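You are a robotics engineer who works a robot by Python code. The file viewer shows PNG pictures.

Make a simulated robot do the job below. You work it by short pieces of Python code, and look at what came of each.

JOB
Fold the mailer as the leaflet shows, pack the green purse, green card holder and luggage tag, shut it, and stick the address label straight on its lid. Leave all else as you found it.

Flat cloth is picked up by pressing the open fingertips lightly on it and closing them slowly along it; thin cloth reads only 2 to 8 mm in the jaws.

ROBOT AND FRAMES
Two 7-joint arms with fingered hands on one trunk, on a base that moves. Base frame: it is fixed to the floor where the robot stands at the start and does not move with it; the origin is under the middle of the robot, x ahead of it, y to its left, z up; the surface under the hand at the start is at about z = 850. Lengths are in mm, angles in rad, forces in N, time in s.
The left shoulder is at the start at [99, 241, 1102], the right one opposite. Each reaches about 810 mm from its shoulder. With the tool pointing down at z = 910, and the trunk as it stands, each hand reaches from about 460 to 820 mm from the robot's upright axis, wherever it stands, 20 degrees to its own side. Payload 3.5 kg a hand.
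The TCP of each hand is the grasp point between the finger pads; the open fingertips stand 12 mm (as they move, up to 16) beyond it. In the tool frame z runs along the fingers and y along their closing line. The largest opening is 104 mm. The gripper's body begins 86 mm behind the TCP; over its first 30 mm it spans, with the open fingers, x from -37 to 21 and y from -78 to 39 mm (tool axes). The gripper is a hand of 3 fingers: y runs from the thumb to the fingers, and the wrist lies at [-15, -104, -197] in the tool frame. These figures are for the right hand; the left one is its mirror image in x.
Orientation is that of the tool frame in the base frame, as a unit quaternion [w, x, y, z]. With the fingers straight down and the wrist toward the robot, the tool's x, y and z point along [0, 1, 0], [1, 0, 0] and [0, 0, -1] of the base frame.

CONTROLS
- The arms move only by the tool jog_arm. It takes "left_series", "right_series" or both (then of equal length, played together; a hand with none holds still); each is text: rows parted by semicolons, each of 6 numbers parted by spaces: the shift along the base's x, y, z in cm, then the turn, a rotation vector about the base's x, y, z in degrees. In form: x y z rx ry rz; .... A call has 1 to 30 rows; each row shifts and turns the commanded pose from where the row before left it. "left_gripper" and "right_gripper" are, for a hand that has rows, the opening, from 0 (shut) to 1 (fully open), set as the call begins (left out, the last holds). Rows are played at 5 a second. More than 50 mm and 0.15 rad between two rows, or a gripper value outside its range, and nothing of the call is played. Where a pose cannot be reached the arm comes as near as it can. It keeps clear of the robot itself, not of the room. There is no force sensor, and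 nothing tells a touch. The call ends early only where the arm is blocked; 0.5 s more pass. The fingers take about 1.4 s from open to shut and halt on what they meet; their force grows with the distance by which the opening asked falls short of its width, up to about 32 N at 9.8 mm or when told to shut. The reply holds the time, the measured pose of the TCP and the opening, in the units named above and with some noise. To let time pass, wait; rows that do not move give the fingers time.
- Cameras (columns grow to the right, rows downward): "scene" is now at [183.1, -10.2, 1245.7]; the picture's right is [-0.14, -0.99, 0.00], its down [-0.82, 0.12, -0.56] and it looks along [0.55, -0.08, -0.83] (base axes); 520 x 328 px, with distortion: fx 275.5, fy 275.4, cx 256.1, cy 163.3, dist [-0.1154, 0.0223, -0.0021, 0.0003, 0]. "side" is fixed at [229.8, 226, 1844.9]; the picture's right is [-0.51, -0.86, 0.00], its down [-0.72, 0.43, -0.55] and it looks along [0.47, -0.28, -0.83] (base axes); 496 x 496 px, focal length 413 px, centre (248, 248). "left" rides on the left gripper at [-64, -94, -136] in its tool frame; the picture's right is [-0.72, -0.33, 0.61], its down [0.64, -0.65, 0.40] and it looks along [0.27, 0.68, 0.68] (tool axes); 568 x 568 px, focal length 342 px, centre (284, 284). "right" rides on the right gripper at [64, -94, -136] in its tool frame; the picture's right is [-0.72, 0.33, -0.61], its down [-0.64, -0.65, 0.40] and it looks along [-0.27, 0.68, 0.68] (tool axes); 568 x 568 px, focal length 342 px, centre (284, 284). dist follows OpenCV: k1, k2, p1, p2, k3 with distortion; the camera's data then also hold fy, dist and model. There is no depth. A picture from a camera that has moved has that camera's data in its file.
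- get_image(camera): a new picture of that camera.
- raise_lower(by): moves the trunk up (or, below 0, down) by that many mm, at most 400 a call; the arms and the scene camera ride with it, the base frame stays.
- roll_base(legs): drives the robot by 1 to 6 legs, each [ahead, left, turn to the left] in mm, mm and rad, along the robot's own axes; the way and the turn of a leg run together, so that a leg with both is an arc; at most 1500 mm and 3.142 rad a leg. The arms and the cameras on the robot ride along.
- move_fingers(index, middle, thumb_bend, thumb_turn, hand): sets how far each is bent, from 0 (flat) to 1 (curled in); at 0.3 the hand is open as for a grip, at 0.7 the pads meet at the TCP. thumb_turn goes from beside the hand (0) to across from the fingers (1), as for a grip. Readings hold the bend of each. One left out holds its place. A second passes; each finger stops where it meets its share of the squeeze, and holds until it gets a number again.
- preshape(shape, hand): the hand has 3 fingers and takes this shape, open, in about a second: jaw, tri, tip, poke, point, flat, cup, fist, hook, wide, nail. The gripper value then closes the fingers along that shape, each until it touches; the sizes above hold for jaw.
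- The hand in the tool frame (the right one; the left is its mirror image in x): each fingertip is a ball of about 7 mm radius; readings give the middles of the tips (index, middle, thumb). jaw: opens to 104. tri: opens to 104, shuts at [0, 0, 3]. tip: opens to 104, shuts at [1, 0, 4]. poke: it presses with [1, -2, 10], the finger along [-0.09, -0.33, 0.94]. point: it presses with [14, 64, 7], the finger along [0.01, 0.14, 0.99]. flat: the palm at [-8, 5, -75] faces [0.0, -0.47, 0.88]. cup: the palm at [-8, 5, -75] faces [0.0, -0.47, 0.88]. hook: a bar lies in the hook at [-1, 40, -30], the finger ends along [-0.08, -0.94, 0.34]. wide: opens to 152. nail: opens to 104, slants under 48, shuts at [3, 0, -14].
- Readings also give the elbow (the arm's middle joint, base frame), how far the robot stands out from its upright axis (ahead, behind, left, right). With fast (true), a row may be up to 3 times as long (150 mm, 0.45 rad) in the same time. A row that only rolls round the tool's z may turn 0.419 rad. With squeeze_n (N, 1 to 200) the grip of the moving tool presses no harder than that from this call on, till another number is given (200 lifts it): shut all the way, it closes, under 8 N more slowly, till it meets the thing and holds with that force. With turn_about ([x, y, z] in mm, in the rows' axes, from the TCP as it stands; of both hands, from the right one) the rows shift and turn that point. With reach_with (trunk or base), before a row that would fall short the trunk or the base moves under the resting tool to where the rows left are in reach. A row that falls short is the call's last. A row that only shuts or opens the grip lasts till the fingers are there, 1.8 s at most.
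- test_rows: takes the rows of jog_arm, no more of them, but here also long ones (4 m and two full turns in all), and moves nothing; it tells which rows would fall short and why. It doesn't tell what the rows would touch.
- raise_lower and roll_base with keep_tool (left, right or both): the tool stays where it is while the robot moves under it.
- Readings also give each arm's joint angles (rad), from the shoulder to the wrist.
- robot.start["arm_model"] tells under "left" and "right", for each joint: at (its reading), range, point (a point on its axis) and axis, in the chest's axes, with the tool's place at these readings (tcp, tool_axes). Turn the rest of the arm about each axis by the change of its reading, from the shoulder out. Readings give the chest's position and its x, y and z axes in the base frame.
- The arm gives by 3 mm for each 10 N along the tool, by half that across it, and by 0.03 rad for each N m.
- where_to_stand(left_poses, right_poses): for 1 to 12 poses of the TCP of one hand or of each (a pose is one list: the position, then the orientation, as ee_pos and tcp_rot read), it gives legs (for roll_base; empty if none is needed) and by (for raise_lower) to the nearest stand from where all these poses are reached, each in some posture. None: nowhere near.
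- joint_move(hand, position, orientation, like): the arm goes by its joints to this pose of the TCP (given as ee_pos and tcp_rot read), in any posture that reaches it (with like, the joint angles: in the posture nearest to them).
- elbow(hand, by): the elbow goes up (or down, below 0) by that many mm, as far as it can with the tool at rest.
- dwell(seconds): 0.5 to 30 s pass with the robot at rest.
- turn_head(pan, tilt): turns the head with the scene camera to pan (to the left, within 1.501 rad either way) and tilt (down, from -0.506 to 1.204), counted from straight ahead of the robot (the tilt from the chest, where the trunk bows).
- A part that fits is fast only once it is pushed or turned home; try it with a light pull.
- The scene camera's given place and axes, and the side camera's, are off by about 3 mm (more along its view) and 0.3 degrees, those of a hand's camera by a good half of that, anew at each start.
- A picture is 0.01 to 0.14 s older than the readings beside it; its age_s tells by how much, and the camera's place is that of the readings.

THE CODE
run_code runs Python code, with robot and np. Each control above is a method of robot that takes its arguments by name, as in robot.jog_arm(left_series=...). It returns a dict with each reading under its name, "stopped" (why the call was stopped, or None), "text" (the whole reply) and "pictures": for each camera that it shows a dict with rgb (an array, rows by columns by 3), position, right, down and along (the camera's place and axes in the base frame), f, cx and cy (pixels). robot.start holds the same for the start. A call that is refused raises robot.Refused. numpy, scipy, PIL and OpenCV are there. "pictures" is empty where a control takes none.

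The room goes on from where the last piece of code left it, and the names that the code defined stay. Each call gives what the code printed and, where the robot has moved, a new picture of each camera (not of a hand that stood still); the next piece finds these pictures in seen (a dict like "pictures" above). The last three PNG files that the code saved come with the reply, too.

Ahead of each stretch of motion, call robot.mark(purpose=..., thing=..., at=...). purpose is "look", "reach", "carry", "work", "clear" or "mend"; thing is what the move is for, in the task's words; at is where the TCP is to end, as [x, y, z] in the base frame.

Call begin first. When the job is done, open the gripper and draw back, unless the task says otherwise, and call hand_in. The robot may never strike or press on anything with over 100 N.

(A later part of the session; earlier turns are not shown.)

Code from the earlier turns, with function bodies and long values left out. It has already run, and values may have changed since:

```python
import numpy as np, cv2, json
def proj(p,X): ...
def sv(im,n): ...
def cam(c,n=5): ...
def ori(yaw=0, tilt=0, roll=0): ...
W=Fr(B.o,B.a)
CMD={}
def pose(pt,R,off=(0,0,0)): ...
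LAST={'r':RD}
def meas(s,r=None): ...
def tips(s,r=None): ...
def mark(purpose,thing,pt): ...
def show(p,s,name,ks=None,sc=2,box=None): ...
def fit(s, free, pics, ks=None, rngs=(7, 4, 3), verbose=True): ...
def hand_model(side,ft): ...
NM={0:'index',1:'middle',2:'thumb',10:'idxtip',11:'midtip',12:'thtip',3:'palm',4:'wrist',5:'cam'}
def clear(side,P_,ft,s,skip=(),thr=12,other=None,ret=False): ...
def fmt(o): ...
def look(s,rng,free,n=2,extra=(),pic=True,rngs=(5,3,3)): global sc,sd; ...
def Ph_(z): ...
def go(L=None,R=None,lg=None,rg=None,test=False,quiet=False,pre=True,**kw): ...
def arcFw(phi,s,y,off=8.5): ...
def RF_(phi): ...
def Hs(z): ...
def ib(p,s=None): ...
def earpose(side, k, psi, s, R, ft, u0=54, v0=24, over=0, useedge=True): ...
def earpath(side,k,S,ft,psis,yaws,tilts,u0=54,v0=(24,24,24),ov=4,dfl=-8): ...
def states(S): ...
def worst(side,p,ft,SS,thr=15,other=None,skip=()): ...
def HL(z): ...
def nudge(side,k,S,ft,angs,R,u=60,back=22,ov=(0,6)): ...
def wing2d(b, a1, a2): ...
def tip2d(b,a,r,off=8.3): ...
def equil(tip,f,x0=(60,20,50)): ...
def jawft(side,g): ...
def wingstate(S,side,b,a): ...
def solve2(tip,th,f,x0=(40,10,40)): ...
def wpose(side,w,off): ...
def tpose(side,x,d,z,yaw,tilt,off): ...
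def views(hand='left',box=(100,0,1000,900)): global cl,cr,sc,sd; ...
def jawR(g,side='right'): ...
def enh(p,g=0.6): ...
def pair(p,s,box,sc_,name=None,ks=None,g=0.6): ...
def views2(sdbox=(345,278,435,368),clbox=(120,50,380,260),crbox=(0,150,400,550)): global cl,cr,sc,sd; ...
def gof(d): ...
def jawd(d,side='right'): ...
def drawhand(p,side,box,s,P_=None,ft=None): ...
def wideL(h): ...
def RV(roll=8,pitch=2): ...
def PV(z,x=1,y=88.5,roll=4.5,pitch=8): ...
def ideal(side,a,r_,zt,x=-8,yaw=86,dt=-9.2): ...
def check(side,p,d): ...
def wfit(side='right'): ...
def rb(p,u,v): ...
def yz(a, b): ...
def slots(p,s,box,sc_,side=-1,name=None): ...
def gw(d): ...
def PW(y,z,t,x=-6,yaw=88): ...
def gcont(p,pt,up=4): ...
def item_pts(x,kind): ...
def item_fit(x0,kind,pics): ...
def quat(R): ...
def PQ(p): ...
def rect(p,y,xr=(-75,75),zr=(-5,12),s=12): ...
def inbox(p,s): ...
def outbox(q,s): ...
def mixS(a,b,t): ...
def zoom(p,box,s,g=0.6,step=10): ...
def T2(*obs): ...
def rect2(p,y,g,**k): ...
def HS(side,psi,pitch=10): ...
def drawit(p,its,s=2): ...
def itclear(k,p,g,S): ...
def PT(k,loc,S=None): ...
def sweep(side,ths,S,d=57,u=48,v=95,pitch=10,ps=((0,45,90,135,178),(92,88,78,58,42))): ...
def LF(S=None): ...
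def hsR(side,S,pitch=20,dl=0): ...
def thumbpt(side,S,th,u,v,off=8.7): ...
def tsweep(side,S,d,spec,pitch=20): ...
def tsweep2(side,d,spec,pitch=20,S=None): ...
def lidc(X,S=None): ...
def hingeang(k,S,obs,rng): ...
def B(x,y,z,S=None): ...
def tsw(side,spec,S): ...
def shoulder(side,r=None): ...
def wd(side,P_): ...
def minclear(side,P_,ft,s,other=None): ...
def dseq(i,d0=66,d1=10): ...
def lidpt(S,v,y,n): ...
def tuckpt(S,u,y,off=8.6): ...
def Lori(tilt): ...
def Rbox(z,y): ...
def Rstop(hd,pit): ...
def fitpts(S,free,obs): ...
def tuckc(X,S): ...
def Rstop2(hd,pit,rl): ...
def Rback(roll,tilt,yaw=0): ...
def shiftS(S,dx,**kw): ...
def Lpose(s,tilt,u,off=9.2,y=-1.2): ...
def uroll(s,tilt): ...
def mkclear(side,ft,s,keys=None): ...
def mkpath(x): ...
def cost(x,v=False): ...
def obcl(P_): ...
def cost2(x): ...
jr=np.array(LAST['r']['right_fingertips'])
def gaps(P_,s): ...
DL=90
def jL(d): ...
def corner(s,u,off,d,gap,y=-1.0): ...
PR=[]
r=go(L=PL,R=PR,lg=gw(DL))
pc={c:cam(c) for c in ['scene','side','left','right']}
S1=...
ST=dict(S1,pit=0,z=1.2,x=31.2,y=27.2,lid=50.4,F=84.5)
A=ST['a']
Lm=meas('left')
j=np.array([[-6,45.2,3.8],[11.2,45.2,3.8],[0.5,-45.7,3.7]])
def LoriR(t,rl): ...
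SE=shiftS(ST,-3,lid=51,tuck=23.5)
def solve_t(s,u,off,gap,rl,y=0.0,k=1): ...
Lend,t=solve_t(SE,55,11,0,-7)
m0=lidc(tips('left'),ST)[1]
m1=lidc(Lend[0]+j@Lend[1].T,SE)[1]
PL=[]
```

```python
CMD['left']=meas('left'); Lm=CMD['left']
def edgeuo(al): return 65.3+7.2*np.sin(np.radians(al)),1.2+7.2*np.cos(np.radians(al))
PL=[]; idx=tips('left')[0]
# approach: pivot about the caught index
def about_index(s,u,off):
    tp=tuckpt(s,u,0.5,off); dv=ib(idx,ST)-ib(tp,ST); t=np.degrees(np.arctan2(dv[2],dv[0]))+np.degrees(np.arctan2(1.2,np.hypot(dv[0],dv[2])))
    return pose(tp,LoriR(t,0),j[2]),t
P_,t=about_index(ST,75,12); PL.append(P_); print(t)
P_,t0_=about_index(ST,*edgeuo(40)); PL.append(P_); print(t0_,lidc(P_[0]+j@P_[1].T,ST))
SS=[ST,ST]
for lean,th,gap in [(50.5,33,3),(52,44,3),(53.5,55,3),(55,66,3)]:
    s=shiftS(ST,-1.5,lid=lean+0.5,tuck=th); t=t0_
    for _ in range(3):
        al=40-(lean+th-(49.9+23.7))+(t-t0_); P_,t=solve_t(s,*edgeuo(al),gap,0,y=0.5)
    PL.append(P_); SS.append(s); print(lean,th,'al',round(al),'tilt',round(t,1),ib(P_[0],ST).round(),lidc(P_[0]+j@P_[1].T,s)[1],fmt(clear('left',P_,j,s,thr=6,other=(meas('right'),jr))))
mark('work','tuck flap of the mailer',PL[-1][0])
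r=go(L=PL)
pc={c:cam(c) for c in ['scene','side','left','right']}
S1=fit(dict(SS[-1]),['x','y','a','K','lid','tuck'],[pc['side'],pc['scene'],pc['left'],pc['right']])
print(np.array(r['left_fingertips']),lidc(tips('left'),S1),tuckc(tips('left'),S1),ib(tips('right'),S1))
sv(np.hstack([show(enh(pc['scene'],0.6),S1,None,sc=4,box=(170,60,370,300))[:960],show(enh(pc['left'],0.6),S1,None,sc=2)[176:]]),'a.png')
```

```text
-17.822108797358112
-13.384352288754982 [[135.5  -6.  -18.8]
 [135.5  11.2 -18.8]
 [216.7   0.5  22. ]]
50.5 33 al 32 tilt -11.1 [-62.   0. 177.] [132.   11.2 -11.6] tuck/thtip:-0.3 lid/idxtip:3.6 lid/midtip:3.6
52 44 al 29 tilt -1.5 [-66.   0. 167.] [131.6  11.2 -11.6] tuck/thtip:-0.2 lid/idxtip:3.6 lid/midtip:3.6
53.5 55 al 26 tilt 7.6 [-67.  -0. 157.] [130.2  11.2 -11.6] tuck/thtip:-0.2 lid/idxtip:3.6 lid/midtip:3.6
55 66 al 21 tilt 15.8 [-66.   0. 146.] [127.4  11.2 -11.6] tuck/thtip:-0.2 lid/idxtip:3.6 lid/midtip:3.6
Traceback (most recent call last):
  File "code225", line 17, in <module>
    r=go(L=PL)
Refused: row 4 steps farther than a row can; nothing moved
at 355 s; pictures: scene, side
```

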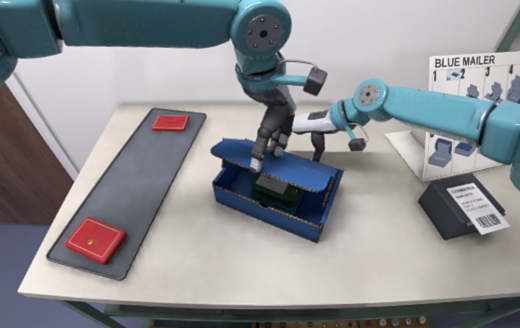

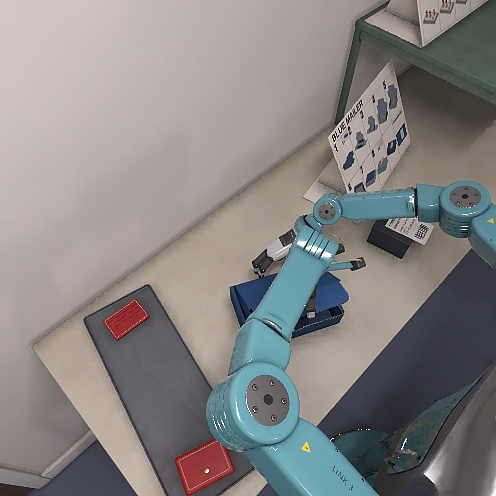

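```python
AL0=32; PL=[]
P_,t=about_index(ST,74,12.5); PL.append(P_)
P_,t0_=about_index(ST,*edgeuo(AL0)); PL.append(P_); print(t,t0_)
SS=[ST,ST]
for lean,th,t in [(50.3,29.5,t0_+8),(51,39,-1),(52,48,3.5),(53.5,57,9.5),(55,66,15.5)]:
    s=shiftS(ST,-1.5,lid=lean+0.5,tuck=th)
    al=AL0-(lean+th-(49.9+23.7))+(t-t0_); u,of=edgeuo(al); P_=pose(tuckpt(s,u,0.5,of),LoriR(t,0),j[2])
    PL.append(P_); SS.append(s); print(lean,th,'al',round(al),'tilt',round(t,1),ib(P_[0],ST).round(),lidc(P_[0]+j@P_[1].T,s)[1],fmt(clear('left',P_,j,s,thr=6,other=(meas('right'),jr))))
r=go(L=PL)
pc={c:cam(c) for c in ['scene','side','left','right']}
S1=fit(dict(SS[-1]),['x','y','a','K','lid','tuck'],[pc['side'],pc['scene'],pc['left'],pc['right']])
print(np.array(r['left_fingertips']),lidc(tips('left'),S1),tuckc(tips('left'),S1),ib(tips('right'),S1))
sv(np.hstack([show(enh(pc['scene'],0.6),S1,None,sc=4,box=(170,60,370,300))[:960],show(enh(pc['left'],0.6),S1,None,sc=2)[176:]]),'a.png')
```

```text
-18.247182596751824 -13.860750982324536
50.3 29.5 al 34 tilt -5.9 [-61.   0. 186.] [138.3  11.2 -22.7] tuck/thtip:-0.3
51 39 al 28 tilt -1 [-64.   0. 177.] [136.5  11.2 -18.5] tuck/thtip:-0.2
52 48 al 23 tilt 3.5 [-65.   0. 167.] [133.3  11.2 -14.8] tuck/thtip:-0.2
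53.5 57 al 18 tilt 9.5 [-66.   0. 156.] [130.4  11.2 -13.1] tuck/thtip:-0.2 lid/idxtip:5.1 lid/midtip:5.1
55 66 al 14 tilt 15.5 [-66.   0. 146.] [126.9  11.2 -12.2] tuck/thtip:-0.1 lid/idxtip:4.2 lid/midtip:4.2
left T [-25.1  56.6 145.7] ypr [-25.5  15.9  -0.5] err [ 2.8  0.9 -0.7] aerr [-0.6 -0.1  0.3] gap 75.0 bend [0.41, 0.41, 0.41, 0.99]
   tips [[12.7, 32.2, 153.7], [19.9, 47.8, 153.8], [-63.8, 75.4, 129.6]] q [1.979, 0.316, -2.072, 2.121, 0.543, -1.063, 1.833]
703 medres 0.36 {'x': '24.4+-0.1', 'y': '30.3+-0.1', 'a': '-24.7+-0.0', 'K': '89.6+-0.1', 'lid': '51.0+-0.1', 'tuck': '27.5+-0.2'}
[[ -5.8  45.1   4.6]
 [ 11.3  45.    4.3]
 [  0.5 -45.7   3.7]] [[120.3  -3.2  -6.9]
 [120.3  14.   -7. ]
 [172.6   4.1  67.2]] [[-29.6  -3.2  -7.6]
 [-29.6  14.   -7.5]
 [ 51.1   4.1 -49.1]] [[ 84.7  34.6  60.8]
 [100.6  33.5  59.8]
 [ 86.  -46.3  51.8]]
at 357 s; pictures: scene, right, left, side, a.png
```

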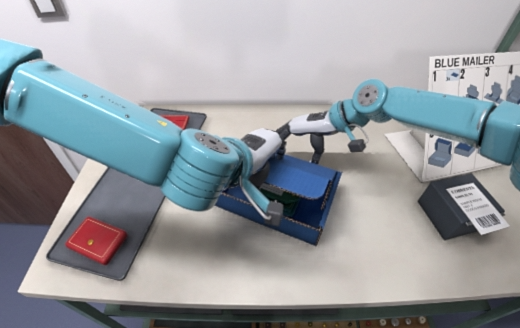

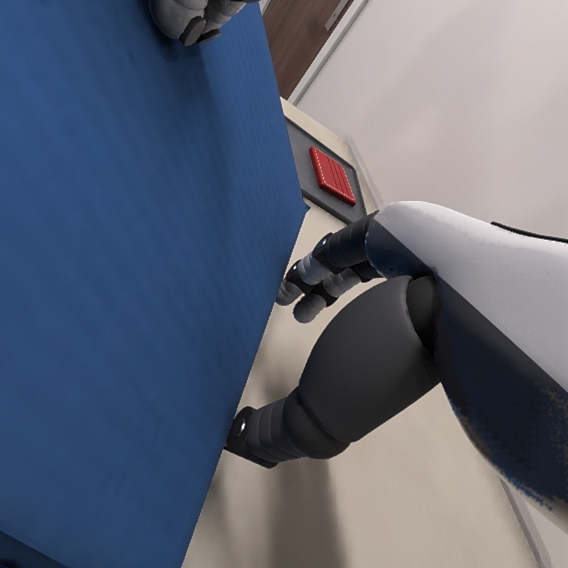

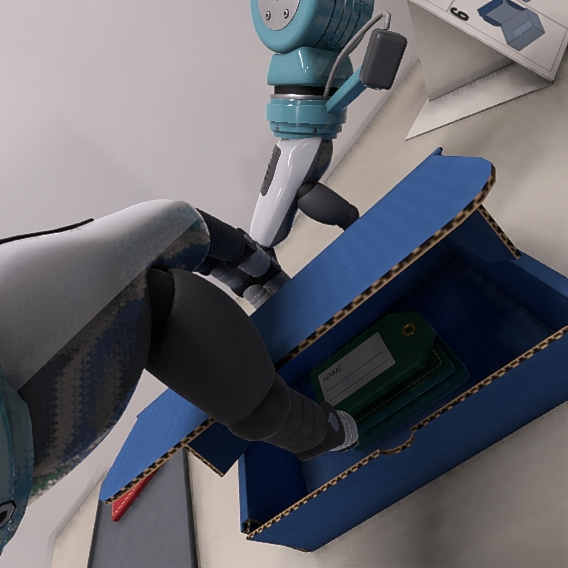

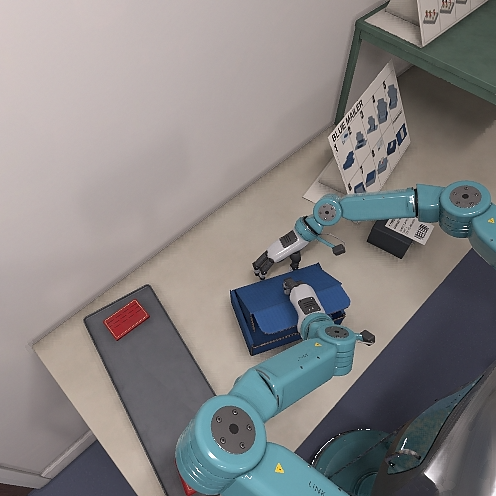

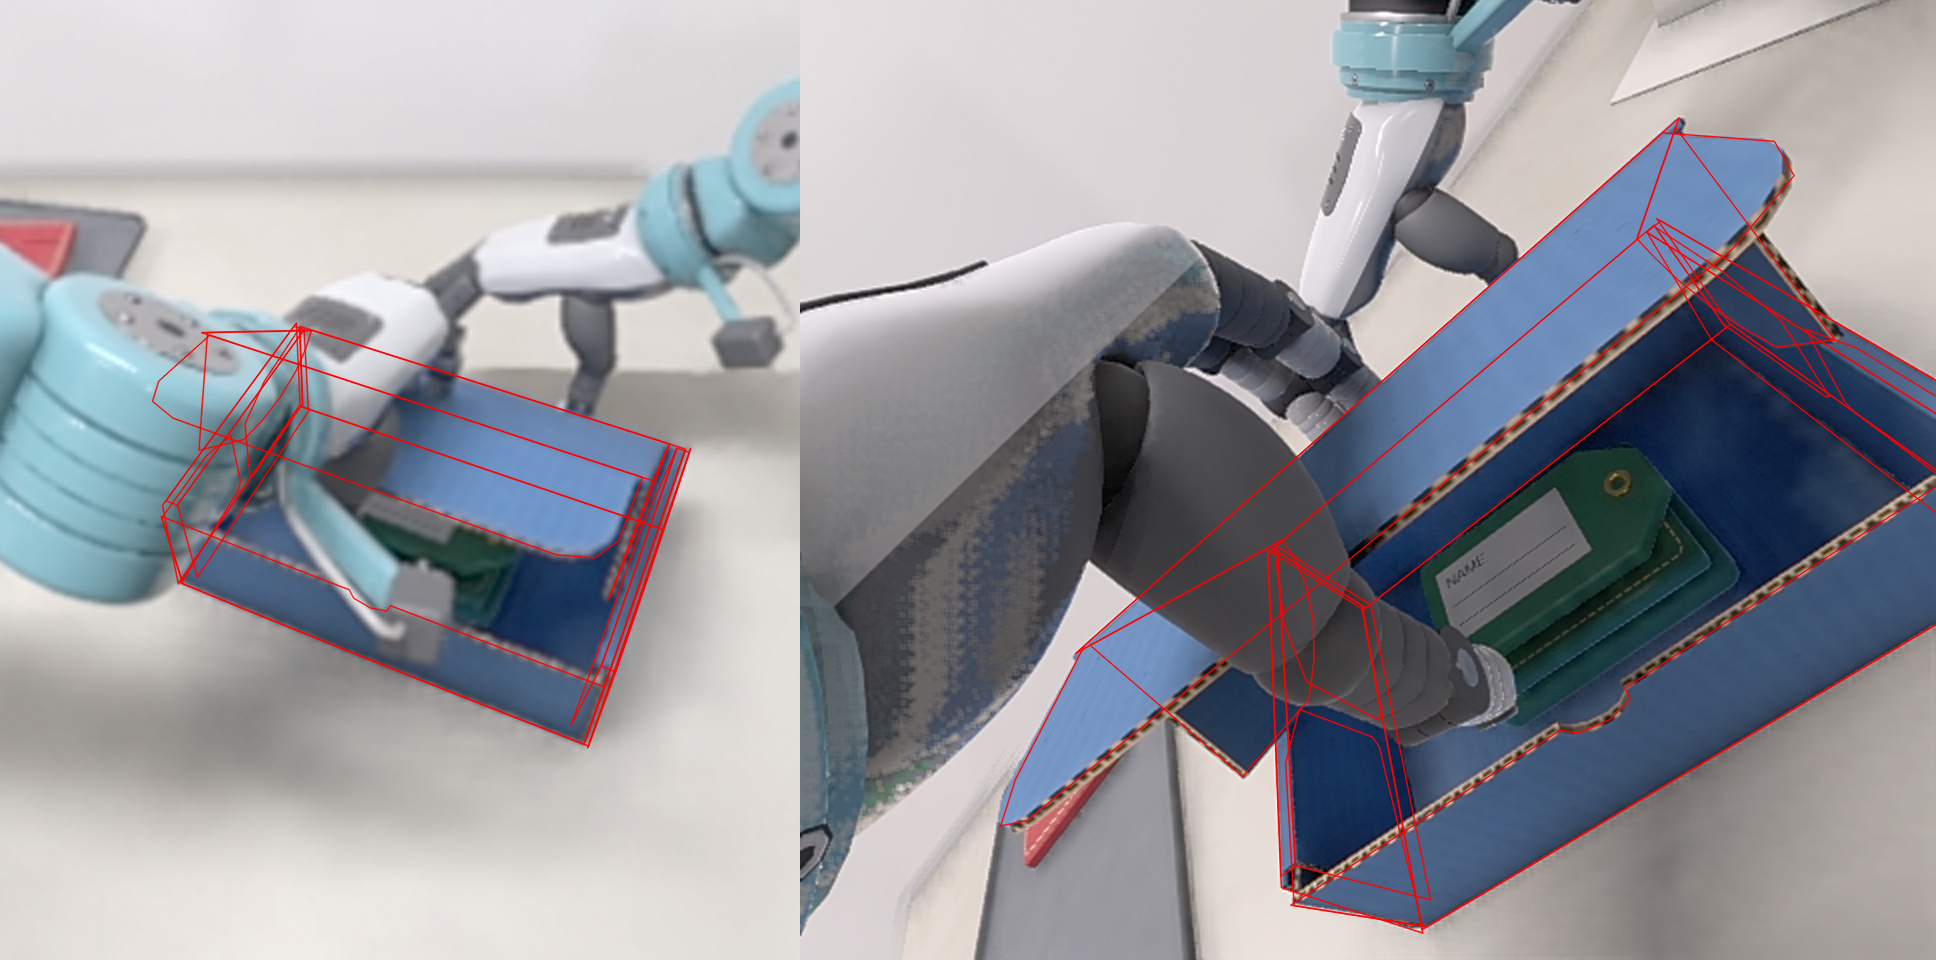

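```python
ST=dict(S1); A=ST['a']; CMD['left']=meas('left'); CMD['right']=meas('right'); Lm=CMD['left']; j=np.array(LAST['r']['left_fingertips']); jr=np.array(LAST['r']['right_fingertips'])
def tool(X,P_): return (np.asarray(X)-P_[0])@P_[1]
Eg=tool(tuckpt(ST,65.3,4,0),Lm); Cr=tool(tuckpt(ST,0,4,0),Lm); print('edge',Eg,'crease',Cr)
Hm=hand_model('left',j)
for i in (2,12,0,10,3): print(NM[i],Hm[Hm[:,4]==i][:,:4].round().astype(int).tolist())
print(fmt(clear('left',Lm,j,ST,thr=15)))
sv(cv2.resize(enh(pc['left'],0.5)['rgb'][230:500,130:400],None,fx=4,fy=4,interpolation=cv2.INTER_CUBIC),'a.png')
```

```text
edge [ -0.1 -35.4 -46.3] crease [  0.9  22.4 -16. ]
thumb [[-6, -24, -92, 15], [-7, -27, -86, 14], [-7, -30, -81, 14], [-8, -34, -75, 14], [-8, -37, -69, 13], [-9, -40, -63, 12], [-9, -43, -58, 12], [-9, -43, -58, 10], [-9, -45, -51, 10], [-8, -46, -45, 10], [-8, -47, -39, 10], [-7, -49, -32, 9], [-7, -50, -26, 9], [-6, -52, -19, 9]]
thtip [[-6, -52, -19, 8], [-4, -50, -12, 8], [-2, -48, -4, 8], [0, -46, 4, 8]]
index [[-9, 29, -80, 9], [-9, 31, -74, 9], [-9, 33, -69, 9], [-8, 35, -63, 9], [-8, 37, -57, 9], [-8, 39, -52, 9], [-8, 41, -46, 9], [-7, 43, -40, 9], [-7, 45, -35, 8], [-7, 45, -35, 8], [-7, 46, -27, 8], [-7, 46, -19, 8], [-6, 47, -11, 8]]
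idxtip [[-6, 47, -11, 8], [-6, 46, -3, 7], [-6, 45, 5, 7]]
palm [[14, 24, -86, 13], [14, 19, -89, 13], [15, 15, -92, 14], [15, 10, -94, 14], [16, 6, -97, 15], [16, 1, -100, 15], [16, -4, -103, 16], [17, -8, -106, 16], [17, -13, -108, 17], [18, -17, -111, 17], [18, -22, -114, 18], [18, -27, -117, 18], [19, -31, -120, 19], [19, -36, -122, 19], [20, -40, -125, 20], [20, -45, -128, 20], [2, 24, -86, 13], [2, 19, -89, 13], [3, 15, -92, 14], [3, 10, -94, 14], [4, 6, -97, 15], [4, 1, -100, 15], [4, -4, -103, 16], [5, -8, -106, 16], [5, -13, -108, 17], [6, -17, -111, 17], [6, -22, -114, 18], [6, -27, -117, 18], [7, -31, -120, 19], [7, -36, -122, 19], [8, -40, -125, 20], [8, -45, -128, 20], [-9, 24, -86, 13], [-9, 19, -89, 13], [-8, 15, -92, 14], [-8, 10, -94, 14], [-7, 6, -97, 15], [-7, 1, -100, 15], [-7, -4, -103, 16], [-6, -8, -106, 16], [-6, -13, -108, 17], [-5, -17, -111, 17], [-5, -22, -114, 18], [-5, -27, -117, 18], [-4, -31, -120, 19], [-4, -36, -122, 19], [-3, -40, -125, 20], [-3, -45, -128, 20]]
lid/idxtip:-1.1 lid/midtip:-1.0 tuck/thumb:-0.0 lid/index:8.6
at 357 s; pictures: a.png
```

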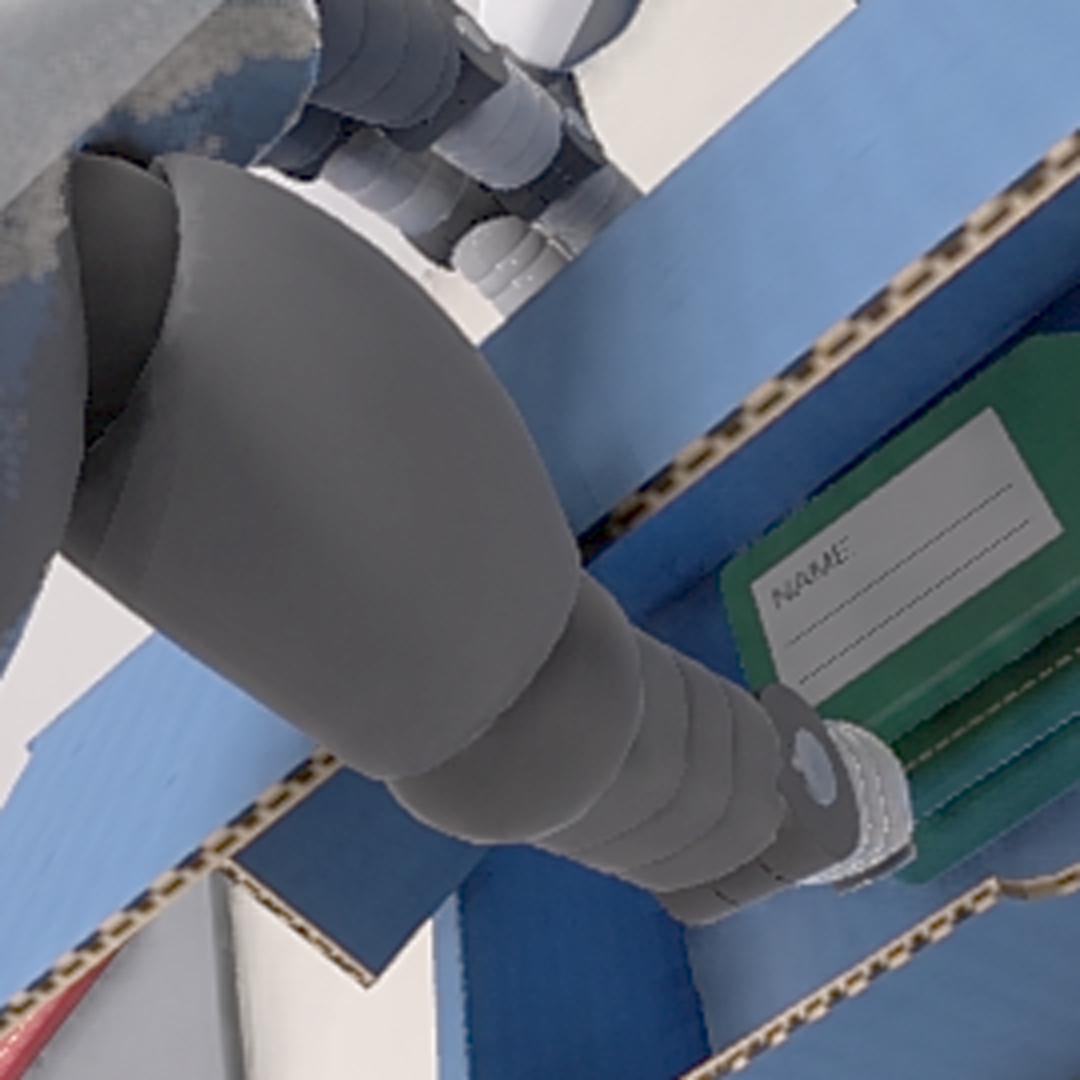

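```python
def jW(d):
    zt=np.interp(d,[60,90,104,120],[3.8,4.3,4,3]); return np.array([[-5.8,d/2-0.3,zt],[11.2,d/2-0.4,zt],[0.4,-d/2-0.4,zt-0.7]])
f0=lidc(tips('left'),ST)[:2].mean(0); print(f0)
PL=[];SS=[]
for lean,t,d,v,y in [(52.5,16,92,120.3,5),(57,15,105,119.5,4.5),(64,13,118,118,4),(72,11,118,116.5,3.5),(80,8.5,118,115,3),(86,6,118,114,2.7)]:
    s=dict(ST,lid=lean+90-ST['K'],tuck=24); jj=jW(d); P_=pose(lidpt(s,v,y,-7.6),LoriR(t,0),jj[:2].mean(0)); PL.append(P_); SS.append(s)
    print(lean,ib(P_[0],ST).round(),tuckc(P_[0]+jj@P_[1].T,s)[2],fmt(clear('left',P_,jj,s,thr=12,other=(meas('right'),jr))))
mark('mend','tuck flap of the mailer',PL[-1][0])
r=go(L=PL,lg=gw(118))
pc={c:cam(c) for c in ['scene','side','left','right']}
S1=fit(dict(SS[-1]),['x','y','a','K','lid','tuck','F'],[pc['side'],pc['scene'],pc['left'],pc['right']])
print(np.array(r['left_fingertips']),lidc(tips('left'),S1),tuckc(tips('left'),S1),ib(tips('right'),S1))
sv(np.hstack([show(enh(pc['scene'],0.6),S1,None,sc=4,box=(170,60,370,300))[:960],show(enh(pc['left'],0.6),S1,None,sc=2)[176:]]),'a.png')
```

```text
[120.3   5.4  -7. ]
52.5 [-59.   2. 143.] [ 50.2   2.7 -49.9] lid/idxtip:-0.4 lid/midtip:-0.4 tuck/thumb:0.2 lid/index:9.8
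57 [-70.   2. 134.] [ 65.3   2.2 -47.6] lid/idxtip:-0.4 lid/midtip:-0.4 tuck/thumb:5.0 lid/index:8.1
64 [-83.   1. 120.] [ 81.9   1.7 -36. ] lid/idxtip:-0.4 lid/midtip:-0.4 lid/index:7.3 tuck/thumb:10.6
72 [-89.   1. 107.] [ 84.    1.2 -16.3] lid/idxtip:-0.4 lid/midtip:-0.4 lid/index:9.5 tuck/thtip:10.9 tuck/thumb:11.4
80 [-93.   0.  94.] [82.4  0.7  4.7] lid/idxtip:-0.4 lid/midtip:-0.4 tuck/thtip:9.2 lid/index:11.4
86 [-95.  -0.  85.] [78.4  0.4 21.5] lid/idxtip:-0.4 lid/midtip:-0.4
left T [-61.   70.4  83.9] ypr [-24.9   6.2   0.4] err [ 0.6  0.5 -0.6] aerr [ 0.3 -0.3 -0.1] gap 101.6 bend [0.38, 0.3, 0.34, 0.97]
   tips [[-20.0, 44.9, 84.0], [-2.6, 56.0, 86.0], [-114.0, 95.2, 75.5]] q [1.899, 0.272, -2.128, 2.112, 0.618, -1.066, 1.817]
716 medres 0.43 {'x': '21.0+-0.4', 'y': '29.9+-0.2', 'a': '-26.0+-0.0', 'K': '94.6+-0.3', 'lid': '81.2+-0.4', 'tuck': '29.0+-1.2', 'F': '75.5+-0.6'}
[[ -5.9  47.7   5. ]
 [ 11.5  58.9   4.3]
 [  0.1 -59.1   2.1]] [[114.9  -4.5  -3.9]
 [104.4  13.1  -6.7]
 [220.6  -0.5  12.4]] [[-32.5  -4.5 -13.6]
 [-43.1  13.1 -16.2]
 [ 67.8  -0.5  23.4]] [[ 86.6  38.3  60.6]
 [102.5  37.6  59.6]
 [ 89.9 -42.6  51.6]]
at 359 s; pictures: scene, left, side, a.png
```

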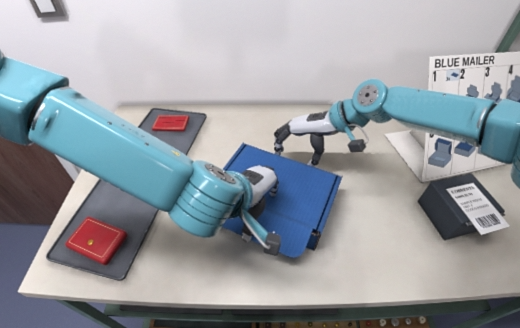

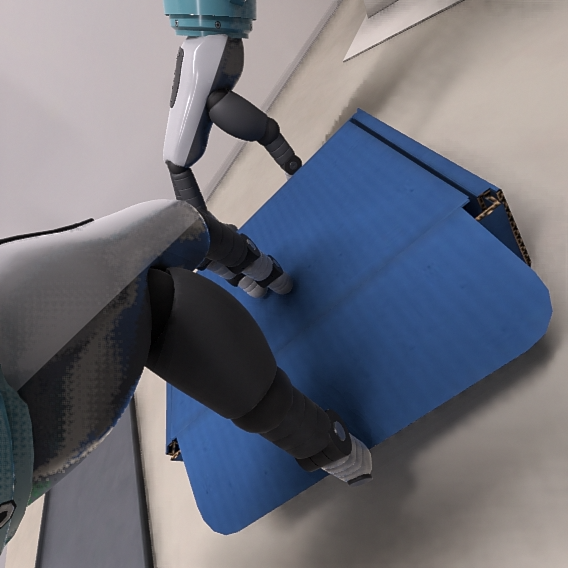

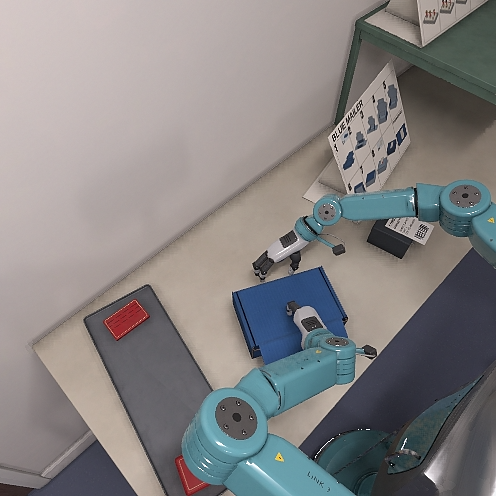

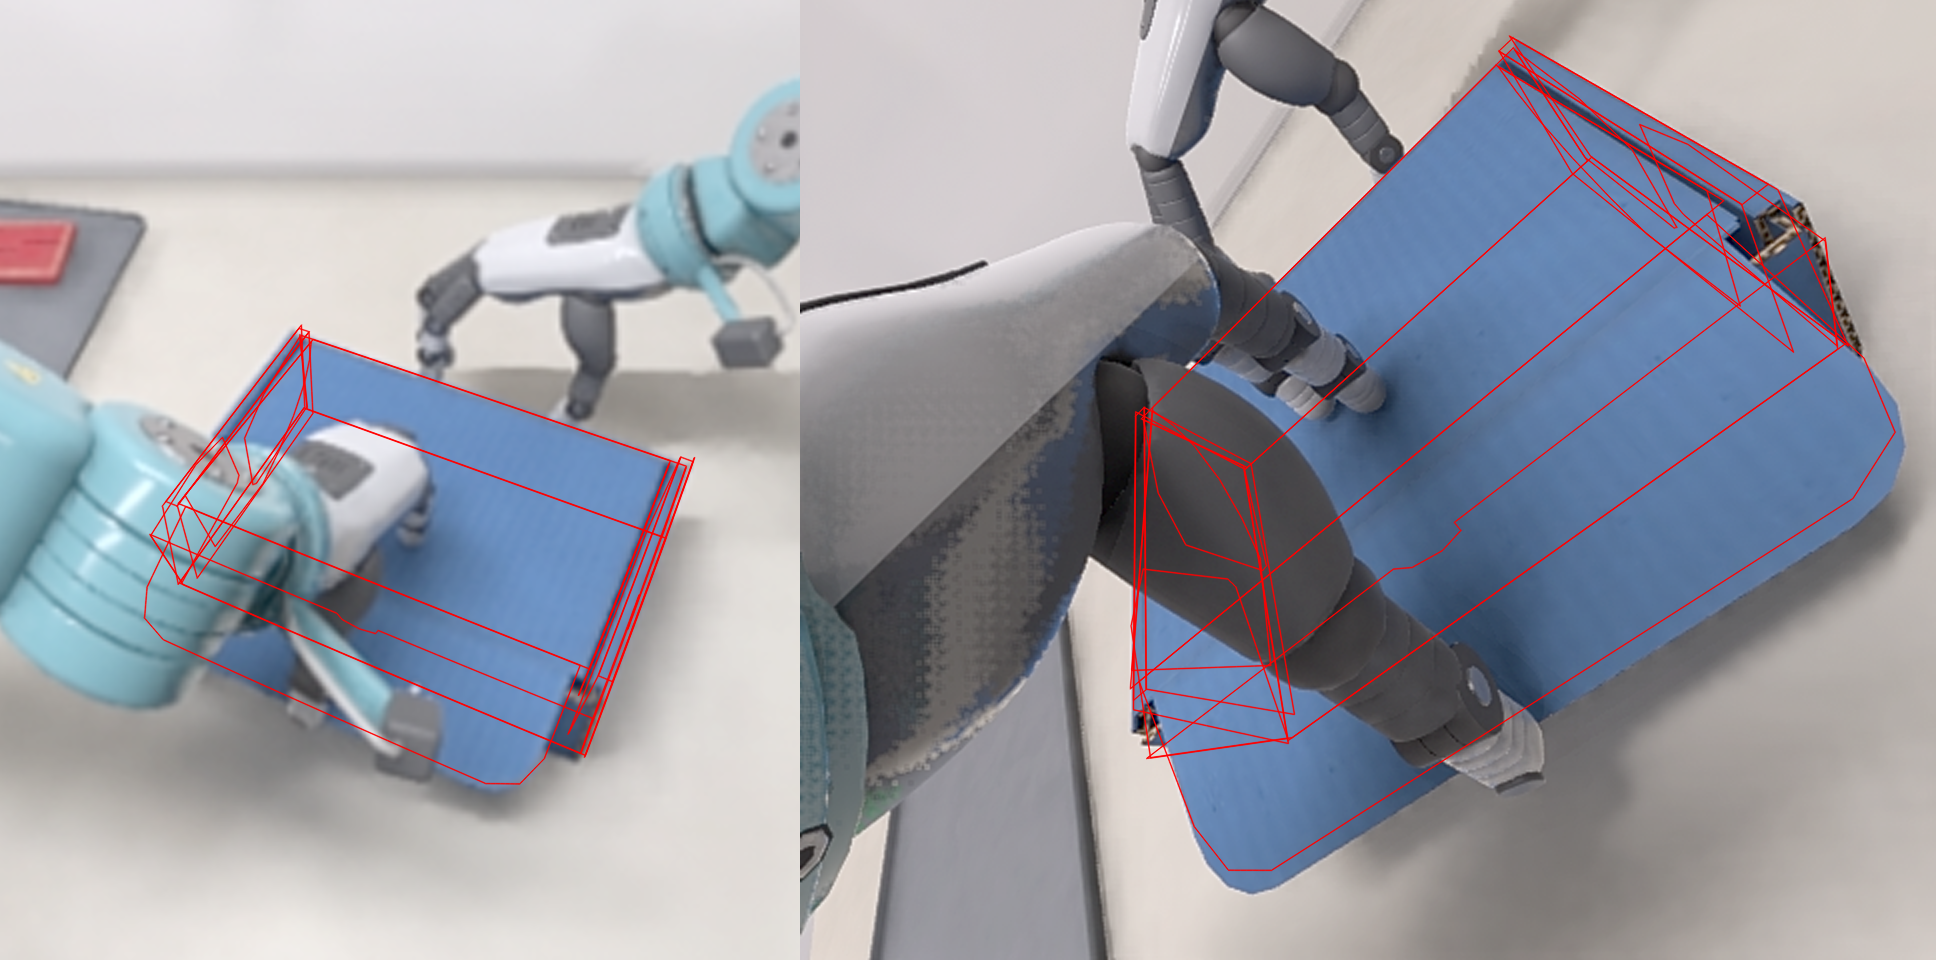

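```python
res=[]
for dx,th in ((-8,24),(-14,24),(-11,20)):
    s=fit(shiftS(SS[-1],dx,tuck=th,lid=85,K=90,a=-26),['x','y','a','K','lid','tuck','F'],[pc['side'],pc['scene'],pc['left'],pc['right']]); res.append(s)
S1=res[1]
print(lidc(tips('left'),S1),tuckc(tips('left'),S1),ib(tips('right'),S1),ib(tips('left'),S1))
sv(np.hstack([show(enh(pc['scene'],0.6),S1,None,sc=4,box=(170,60,370,300))[:960],show(enh(pc['left'],0.6),S1,None,sc=2)[176:]]),'a.png')
sv(show(enh(pc['right'],0.6),S1,None,sc=2),'b.png')
```

```text
714 medres 0.43 {'x': '16.3+-0.4', 'y': '32.2+-0.2', 'a': '-26.0+-0.0', 'K': '90.4+-0.4', 'lid': '85.5+-0.4', 'tuck': '28.4+-1.0', 'F': '83.0+-0.6'}
716 medres 0.43 {'x': '16.2+-0.4', 'y': '32.3+-0.2', 'a': '-26.0+-0.0', 'K': '90.4+-0.4', 'lid': '85.6+-0.4', 'tuck': '26.0+-0.8', 'F': '81.9+-2.0'}
718 medres 0.43 {'x': '16.1+-0.4', 'y': '32.3+-0.2', 'a': '-26.0+-0.0', 'K': '90.3+-0.4', 'lid': '85.6+-0.4', 'tuck': '28.3+-1.0', 'F': '84.0+-0.5'}
[[114.9  -4.5  -3.9]
 [104.3  13.1  -6.7]
 [220.6  -0.5  12.2]] [[-33.3  -4.5 -12. ]
 [-44.   13.1 -14.1]
 [ 68.8  -0.5  20. ]] [[ 92.   38.3  60.6]
 [107.9  37.6  59.6]
 [ 95.2 -42.6  51.6]] [[ -38.    -4.5   84. ]
 [ -27.3   13.1   86. ]
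 [-144.6   -0.5   75.5]]
at 359 s; pictures: a.png, b.png
```

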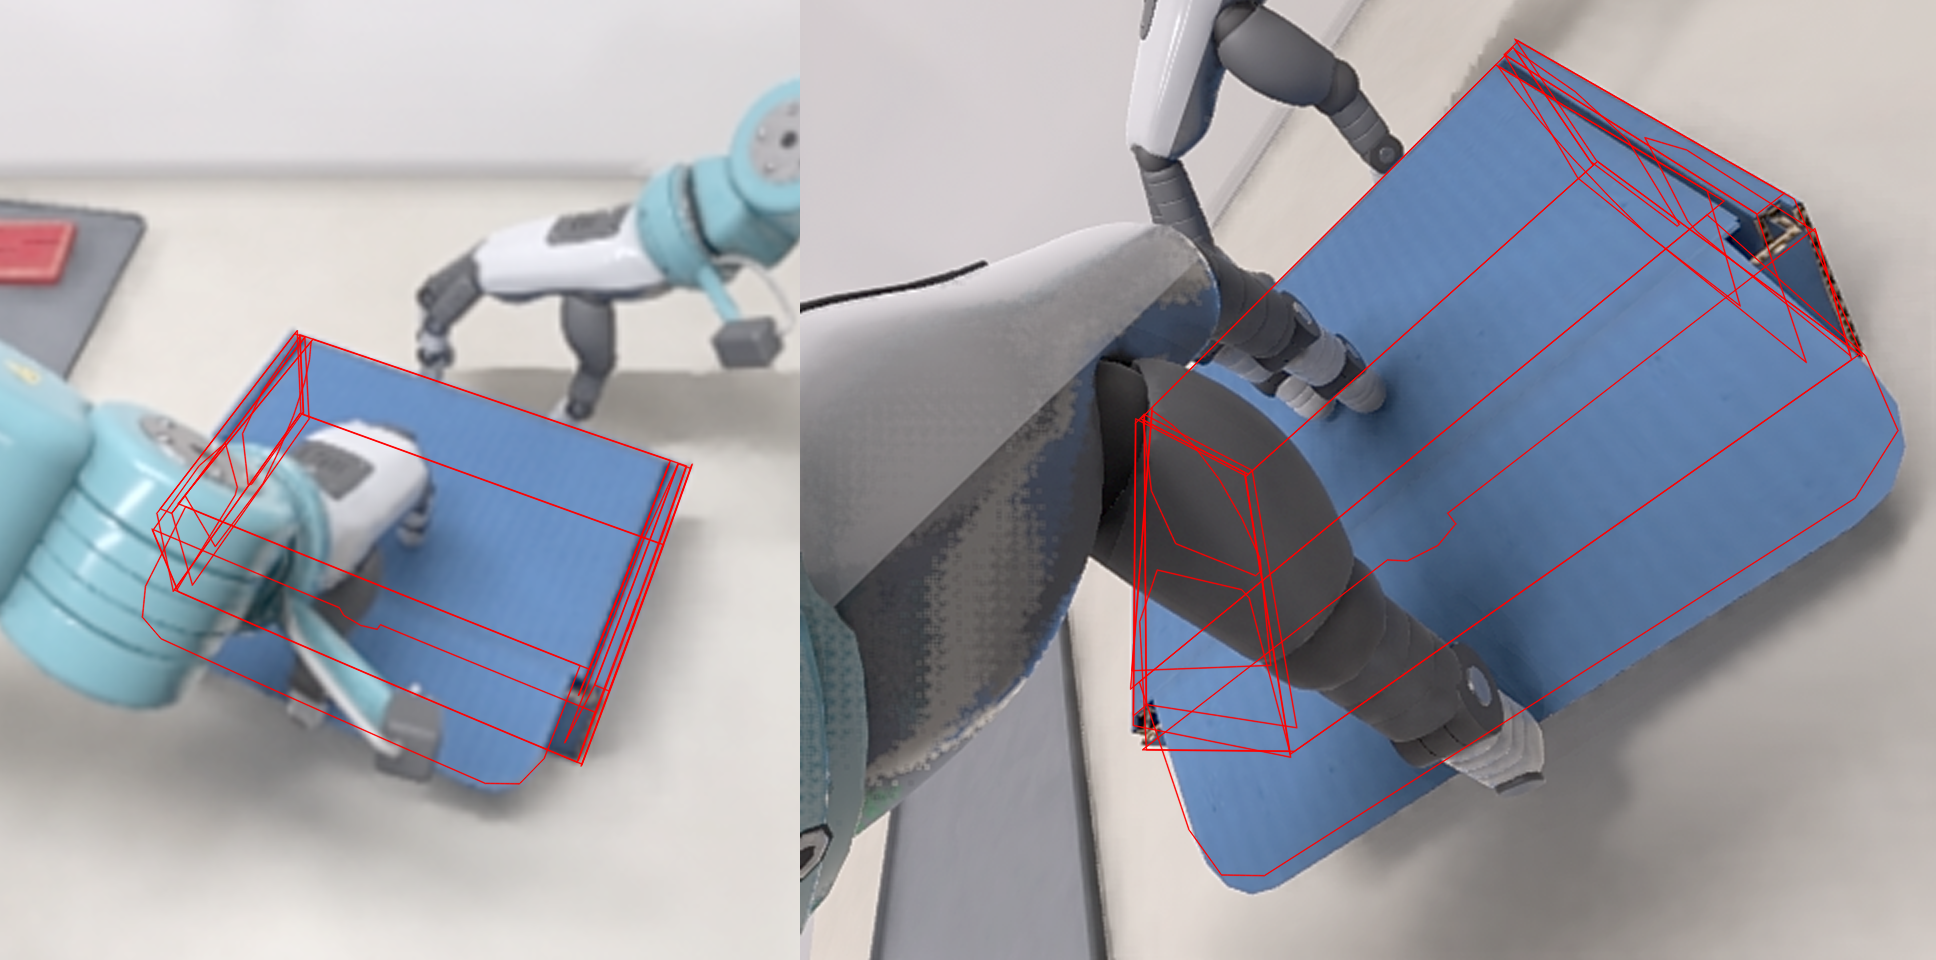

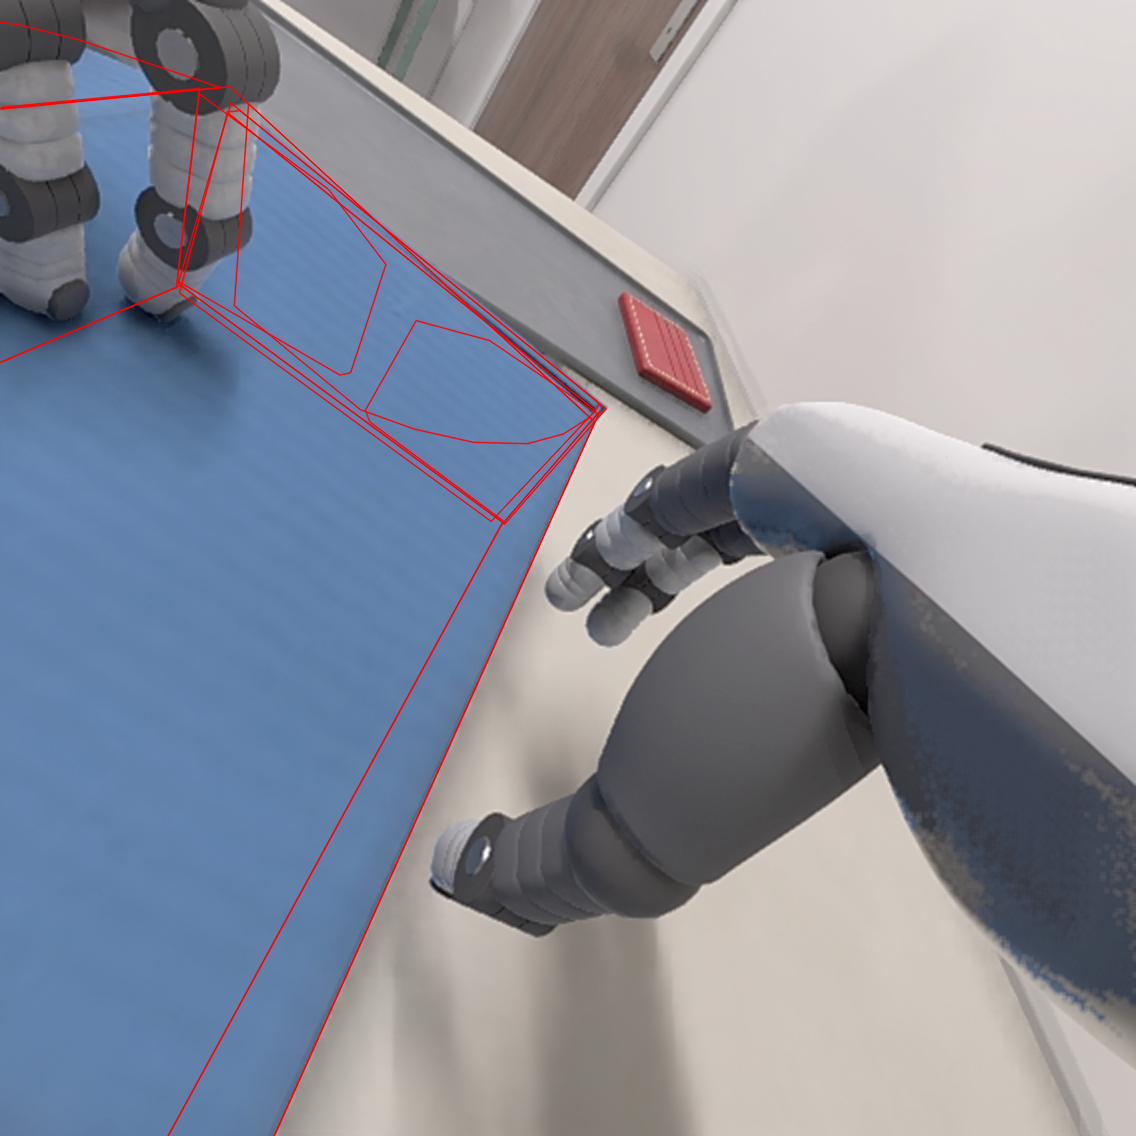

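```python
for ld,th in ((88,20),(88.5,16),(87,22)):
    s=fit(dict(S1,lid=ld,tuck=th,F=84),['x','y','a','K','lid','tuck'],[pc['side'],pc['scene'],pc['left'],pc['right']],rngs=(5,4,3))
    print(lidc(tips('left'),s)[:2].tolist(),tuckc(tips('left'),s)[2], proj(pc['left'],W.w(PT('lid',[150,-109.5,0],s))[None]),proj(pc['left'],W.w(PT('lid',[150,109.5,0],s))[None]))
S1=s
sv(pair(pc['left'],S1,(150,80,568,568),2),'a.png')
```

```text
703 medres 0.4 {'x': '15.4+-0.3', 'y': '32.6+-0.2', 'a': '-26.0+-0.0', 'K': '89.6+-0.3', 'lid': '88.4+-0.6', 'tuck': '18.4+-1.9'}
[[114.6, -4.5, -8.0], [104.0, 13.1, -10.4]] [68.6 -0.4 18.3] [[466.3 196. ]] [[172.3 434.6]]
703 medres 0.4 {'x': '15.4+-0.3', 'y': '32.6+-0.2', 'a': '-26.0+-0.0', 'K': '89.6+-0.3', 'lid': '88.1+-0.4', 'tuck': '19.2+-1.4'}
[[114.7, -4.5, -7.5], [104.0, 13.1, -10.0]] [68.6 -0.4 18.5] [[465.9 195.2]] [[171.6 434.4]]
719 medres 0.42 {'x': '15.7+-0.5', 'y': '32.5+-0.2', 'a': '-26.0+-0.0', 'K': '89.9+-0.4', 'lid': '86.1+-0.5', 'tuck': '28.4+-1.1'}
[[114.8, -4.4, -4.0], [104.3, 13.2, -6.8]] [67.8 -0.4 23.1] [[462.2 188.7]] [[165.5 432.6]]
at 359 s; pictures: a.png
```

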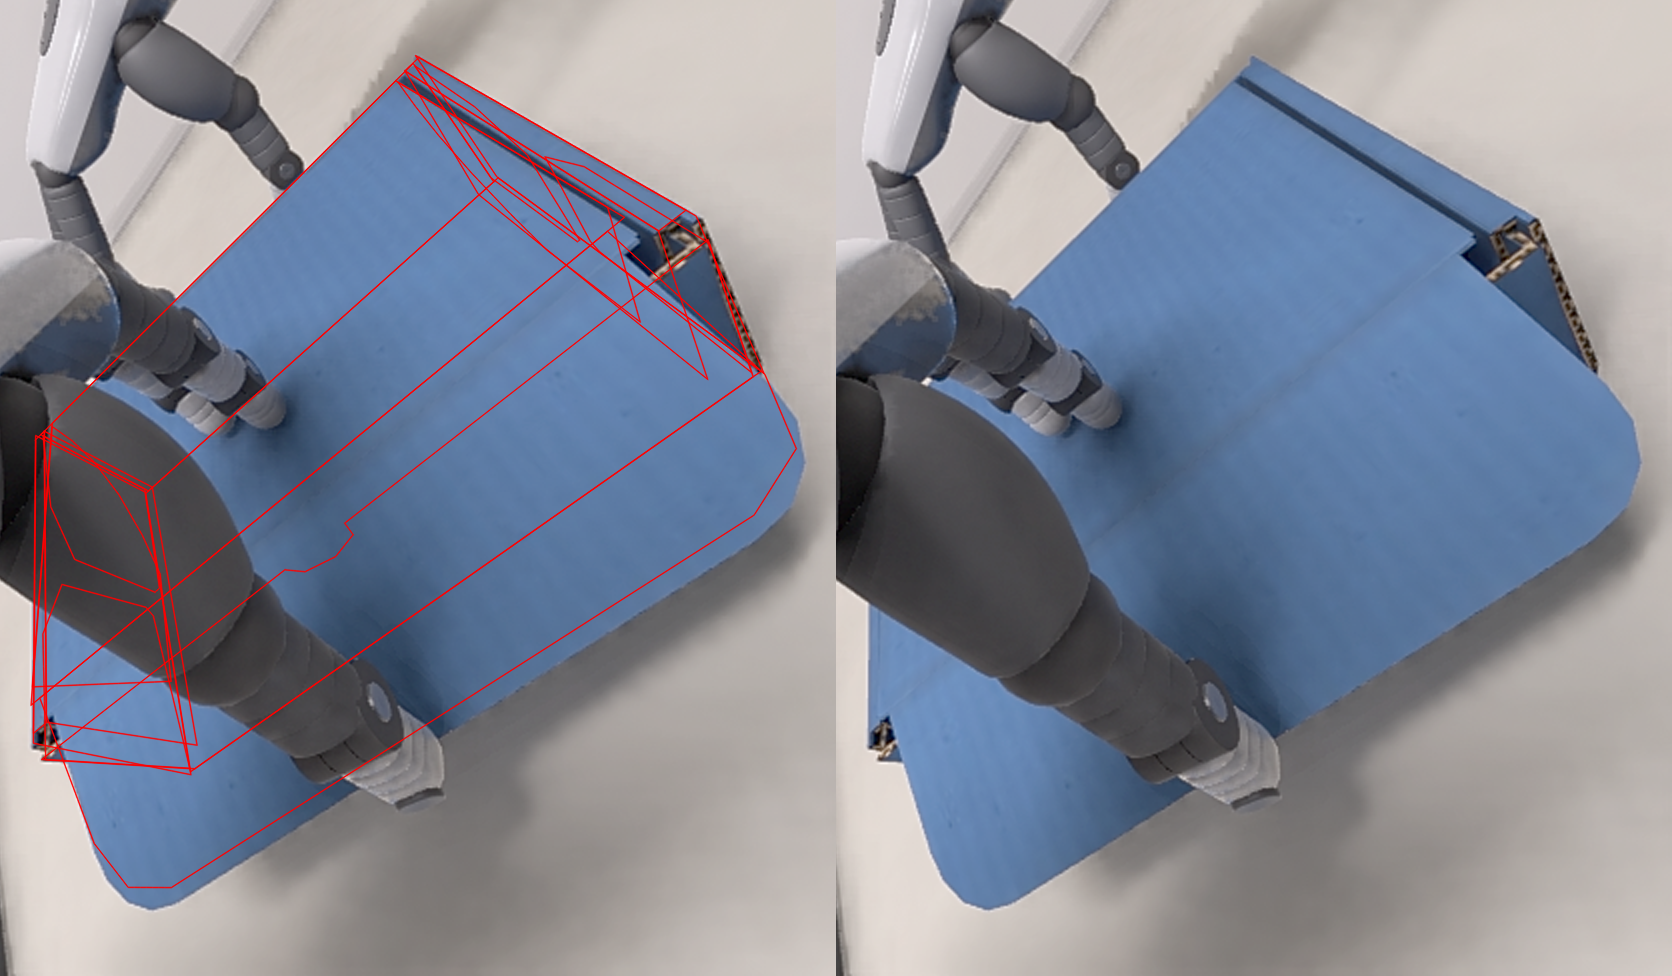

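```python
pl=pc['left']
obs=[(pl,'lid',(150,-109.5),(469,200)),(pl,'tuck',(0,-105),(463,207)),(pl,'tuck',(45,-105),(548.5,290)),(pl,'tuck',(59.5,-99),(552,311)),(pl,'tuck',(45,105),(203.5,518)),(pl,'tuck',(59.5,99),(215,531))]
S2=fitpts(dict(S1,x=15.4,y=32.6,K=89.6,lid=88.4,tuck=15),['lid','tuck'],obs); print(S2['lid'],S2['tuck'])
S2=fit(S2,['x','y','a','K','lid','tuck'],[pc['side'],pc['scene'],pc['left'],pc['right']],rngs=(4,3,2))
print(lidc(tips('left'),S2)[:2].tolist(),tuckc(tips('left'),S2)[2],ib(tips('right'),S2))
sv(pair(pc['left'],S2,(150,80,568,568),2),'a.png')
```

```text
[  1.9   4.4  -0.3   4.   -8.1 -13.2   5.    2.1   0.3 -10.3   3.    0.3   0.   -0. ]
90.88328889224087 14.28647667555352
561 medres 0.27 {'x': '15.9+-0.4', 'y': '32.5+-0.2', 'a': '-26.0+-0.0', 'K': '90.1+-0.3', 'lid': '90.6+-0.6', 'tuck': '10.4+-2.0'}
[[114.1, -4.6, -13.4], [103.4, 13.0, -15.3]] [68.5 -0.6 18.9] [[ 92.3  38.2  60.6]
 [108.2  37.6  59.6]
 [ 95.6 -42.6  51.6]]
at 359 s; pictures: a.png
```

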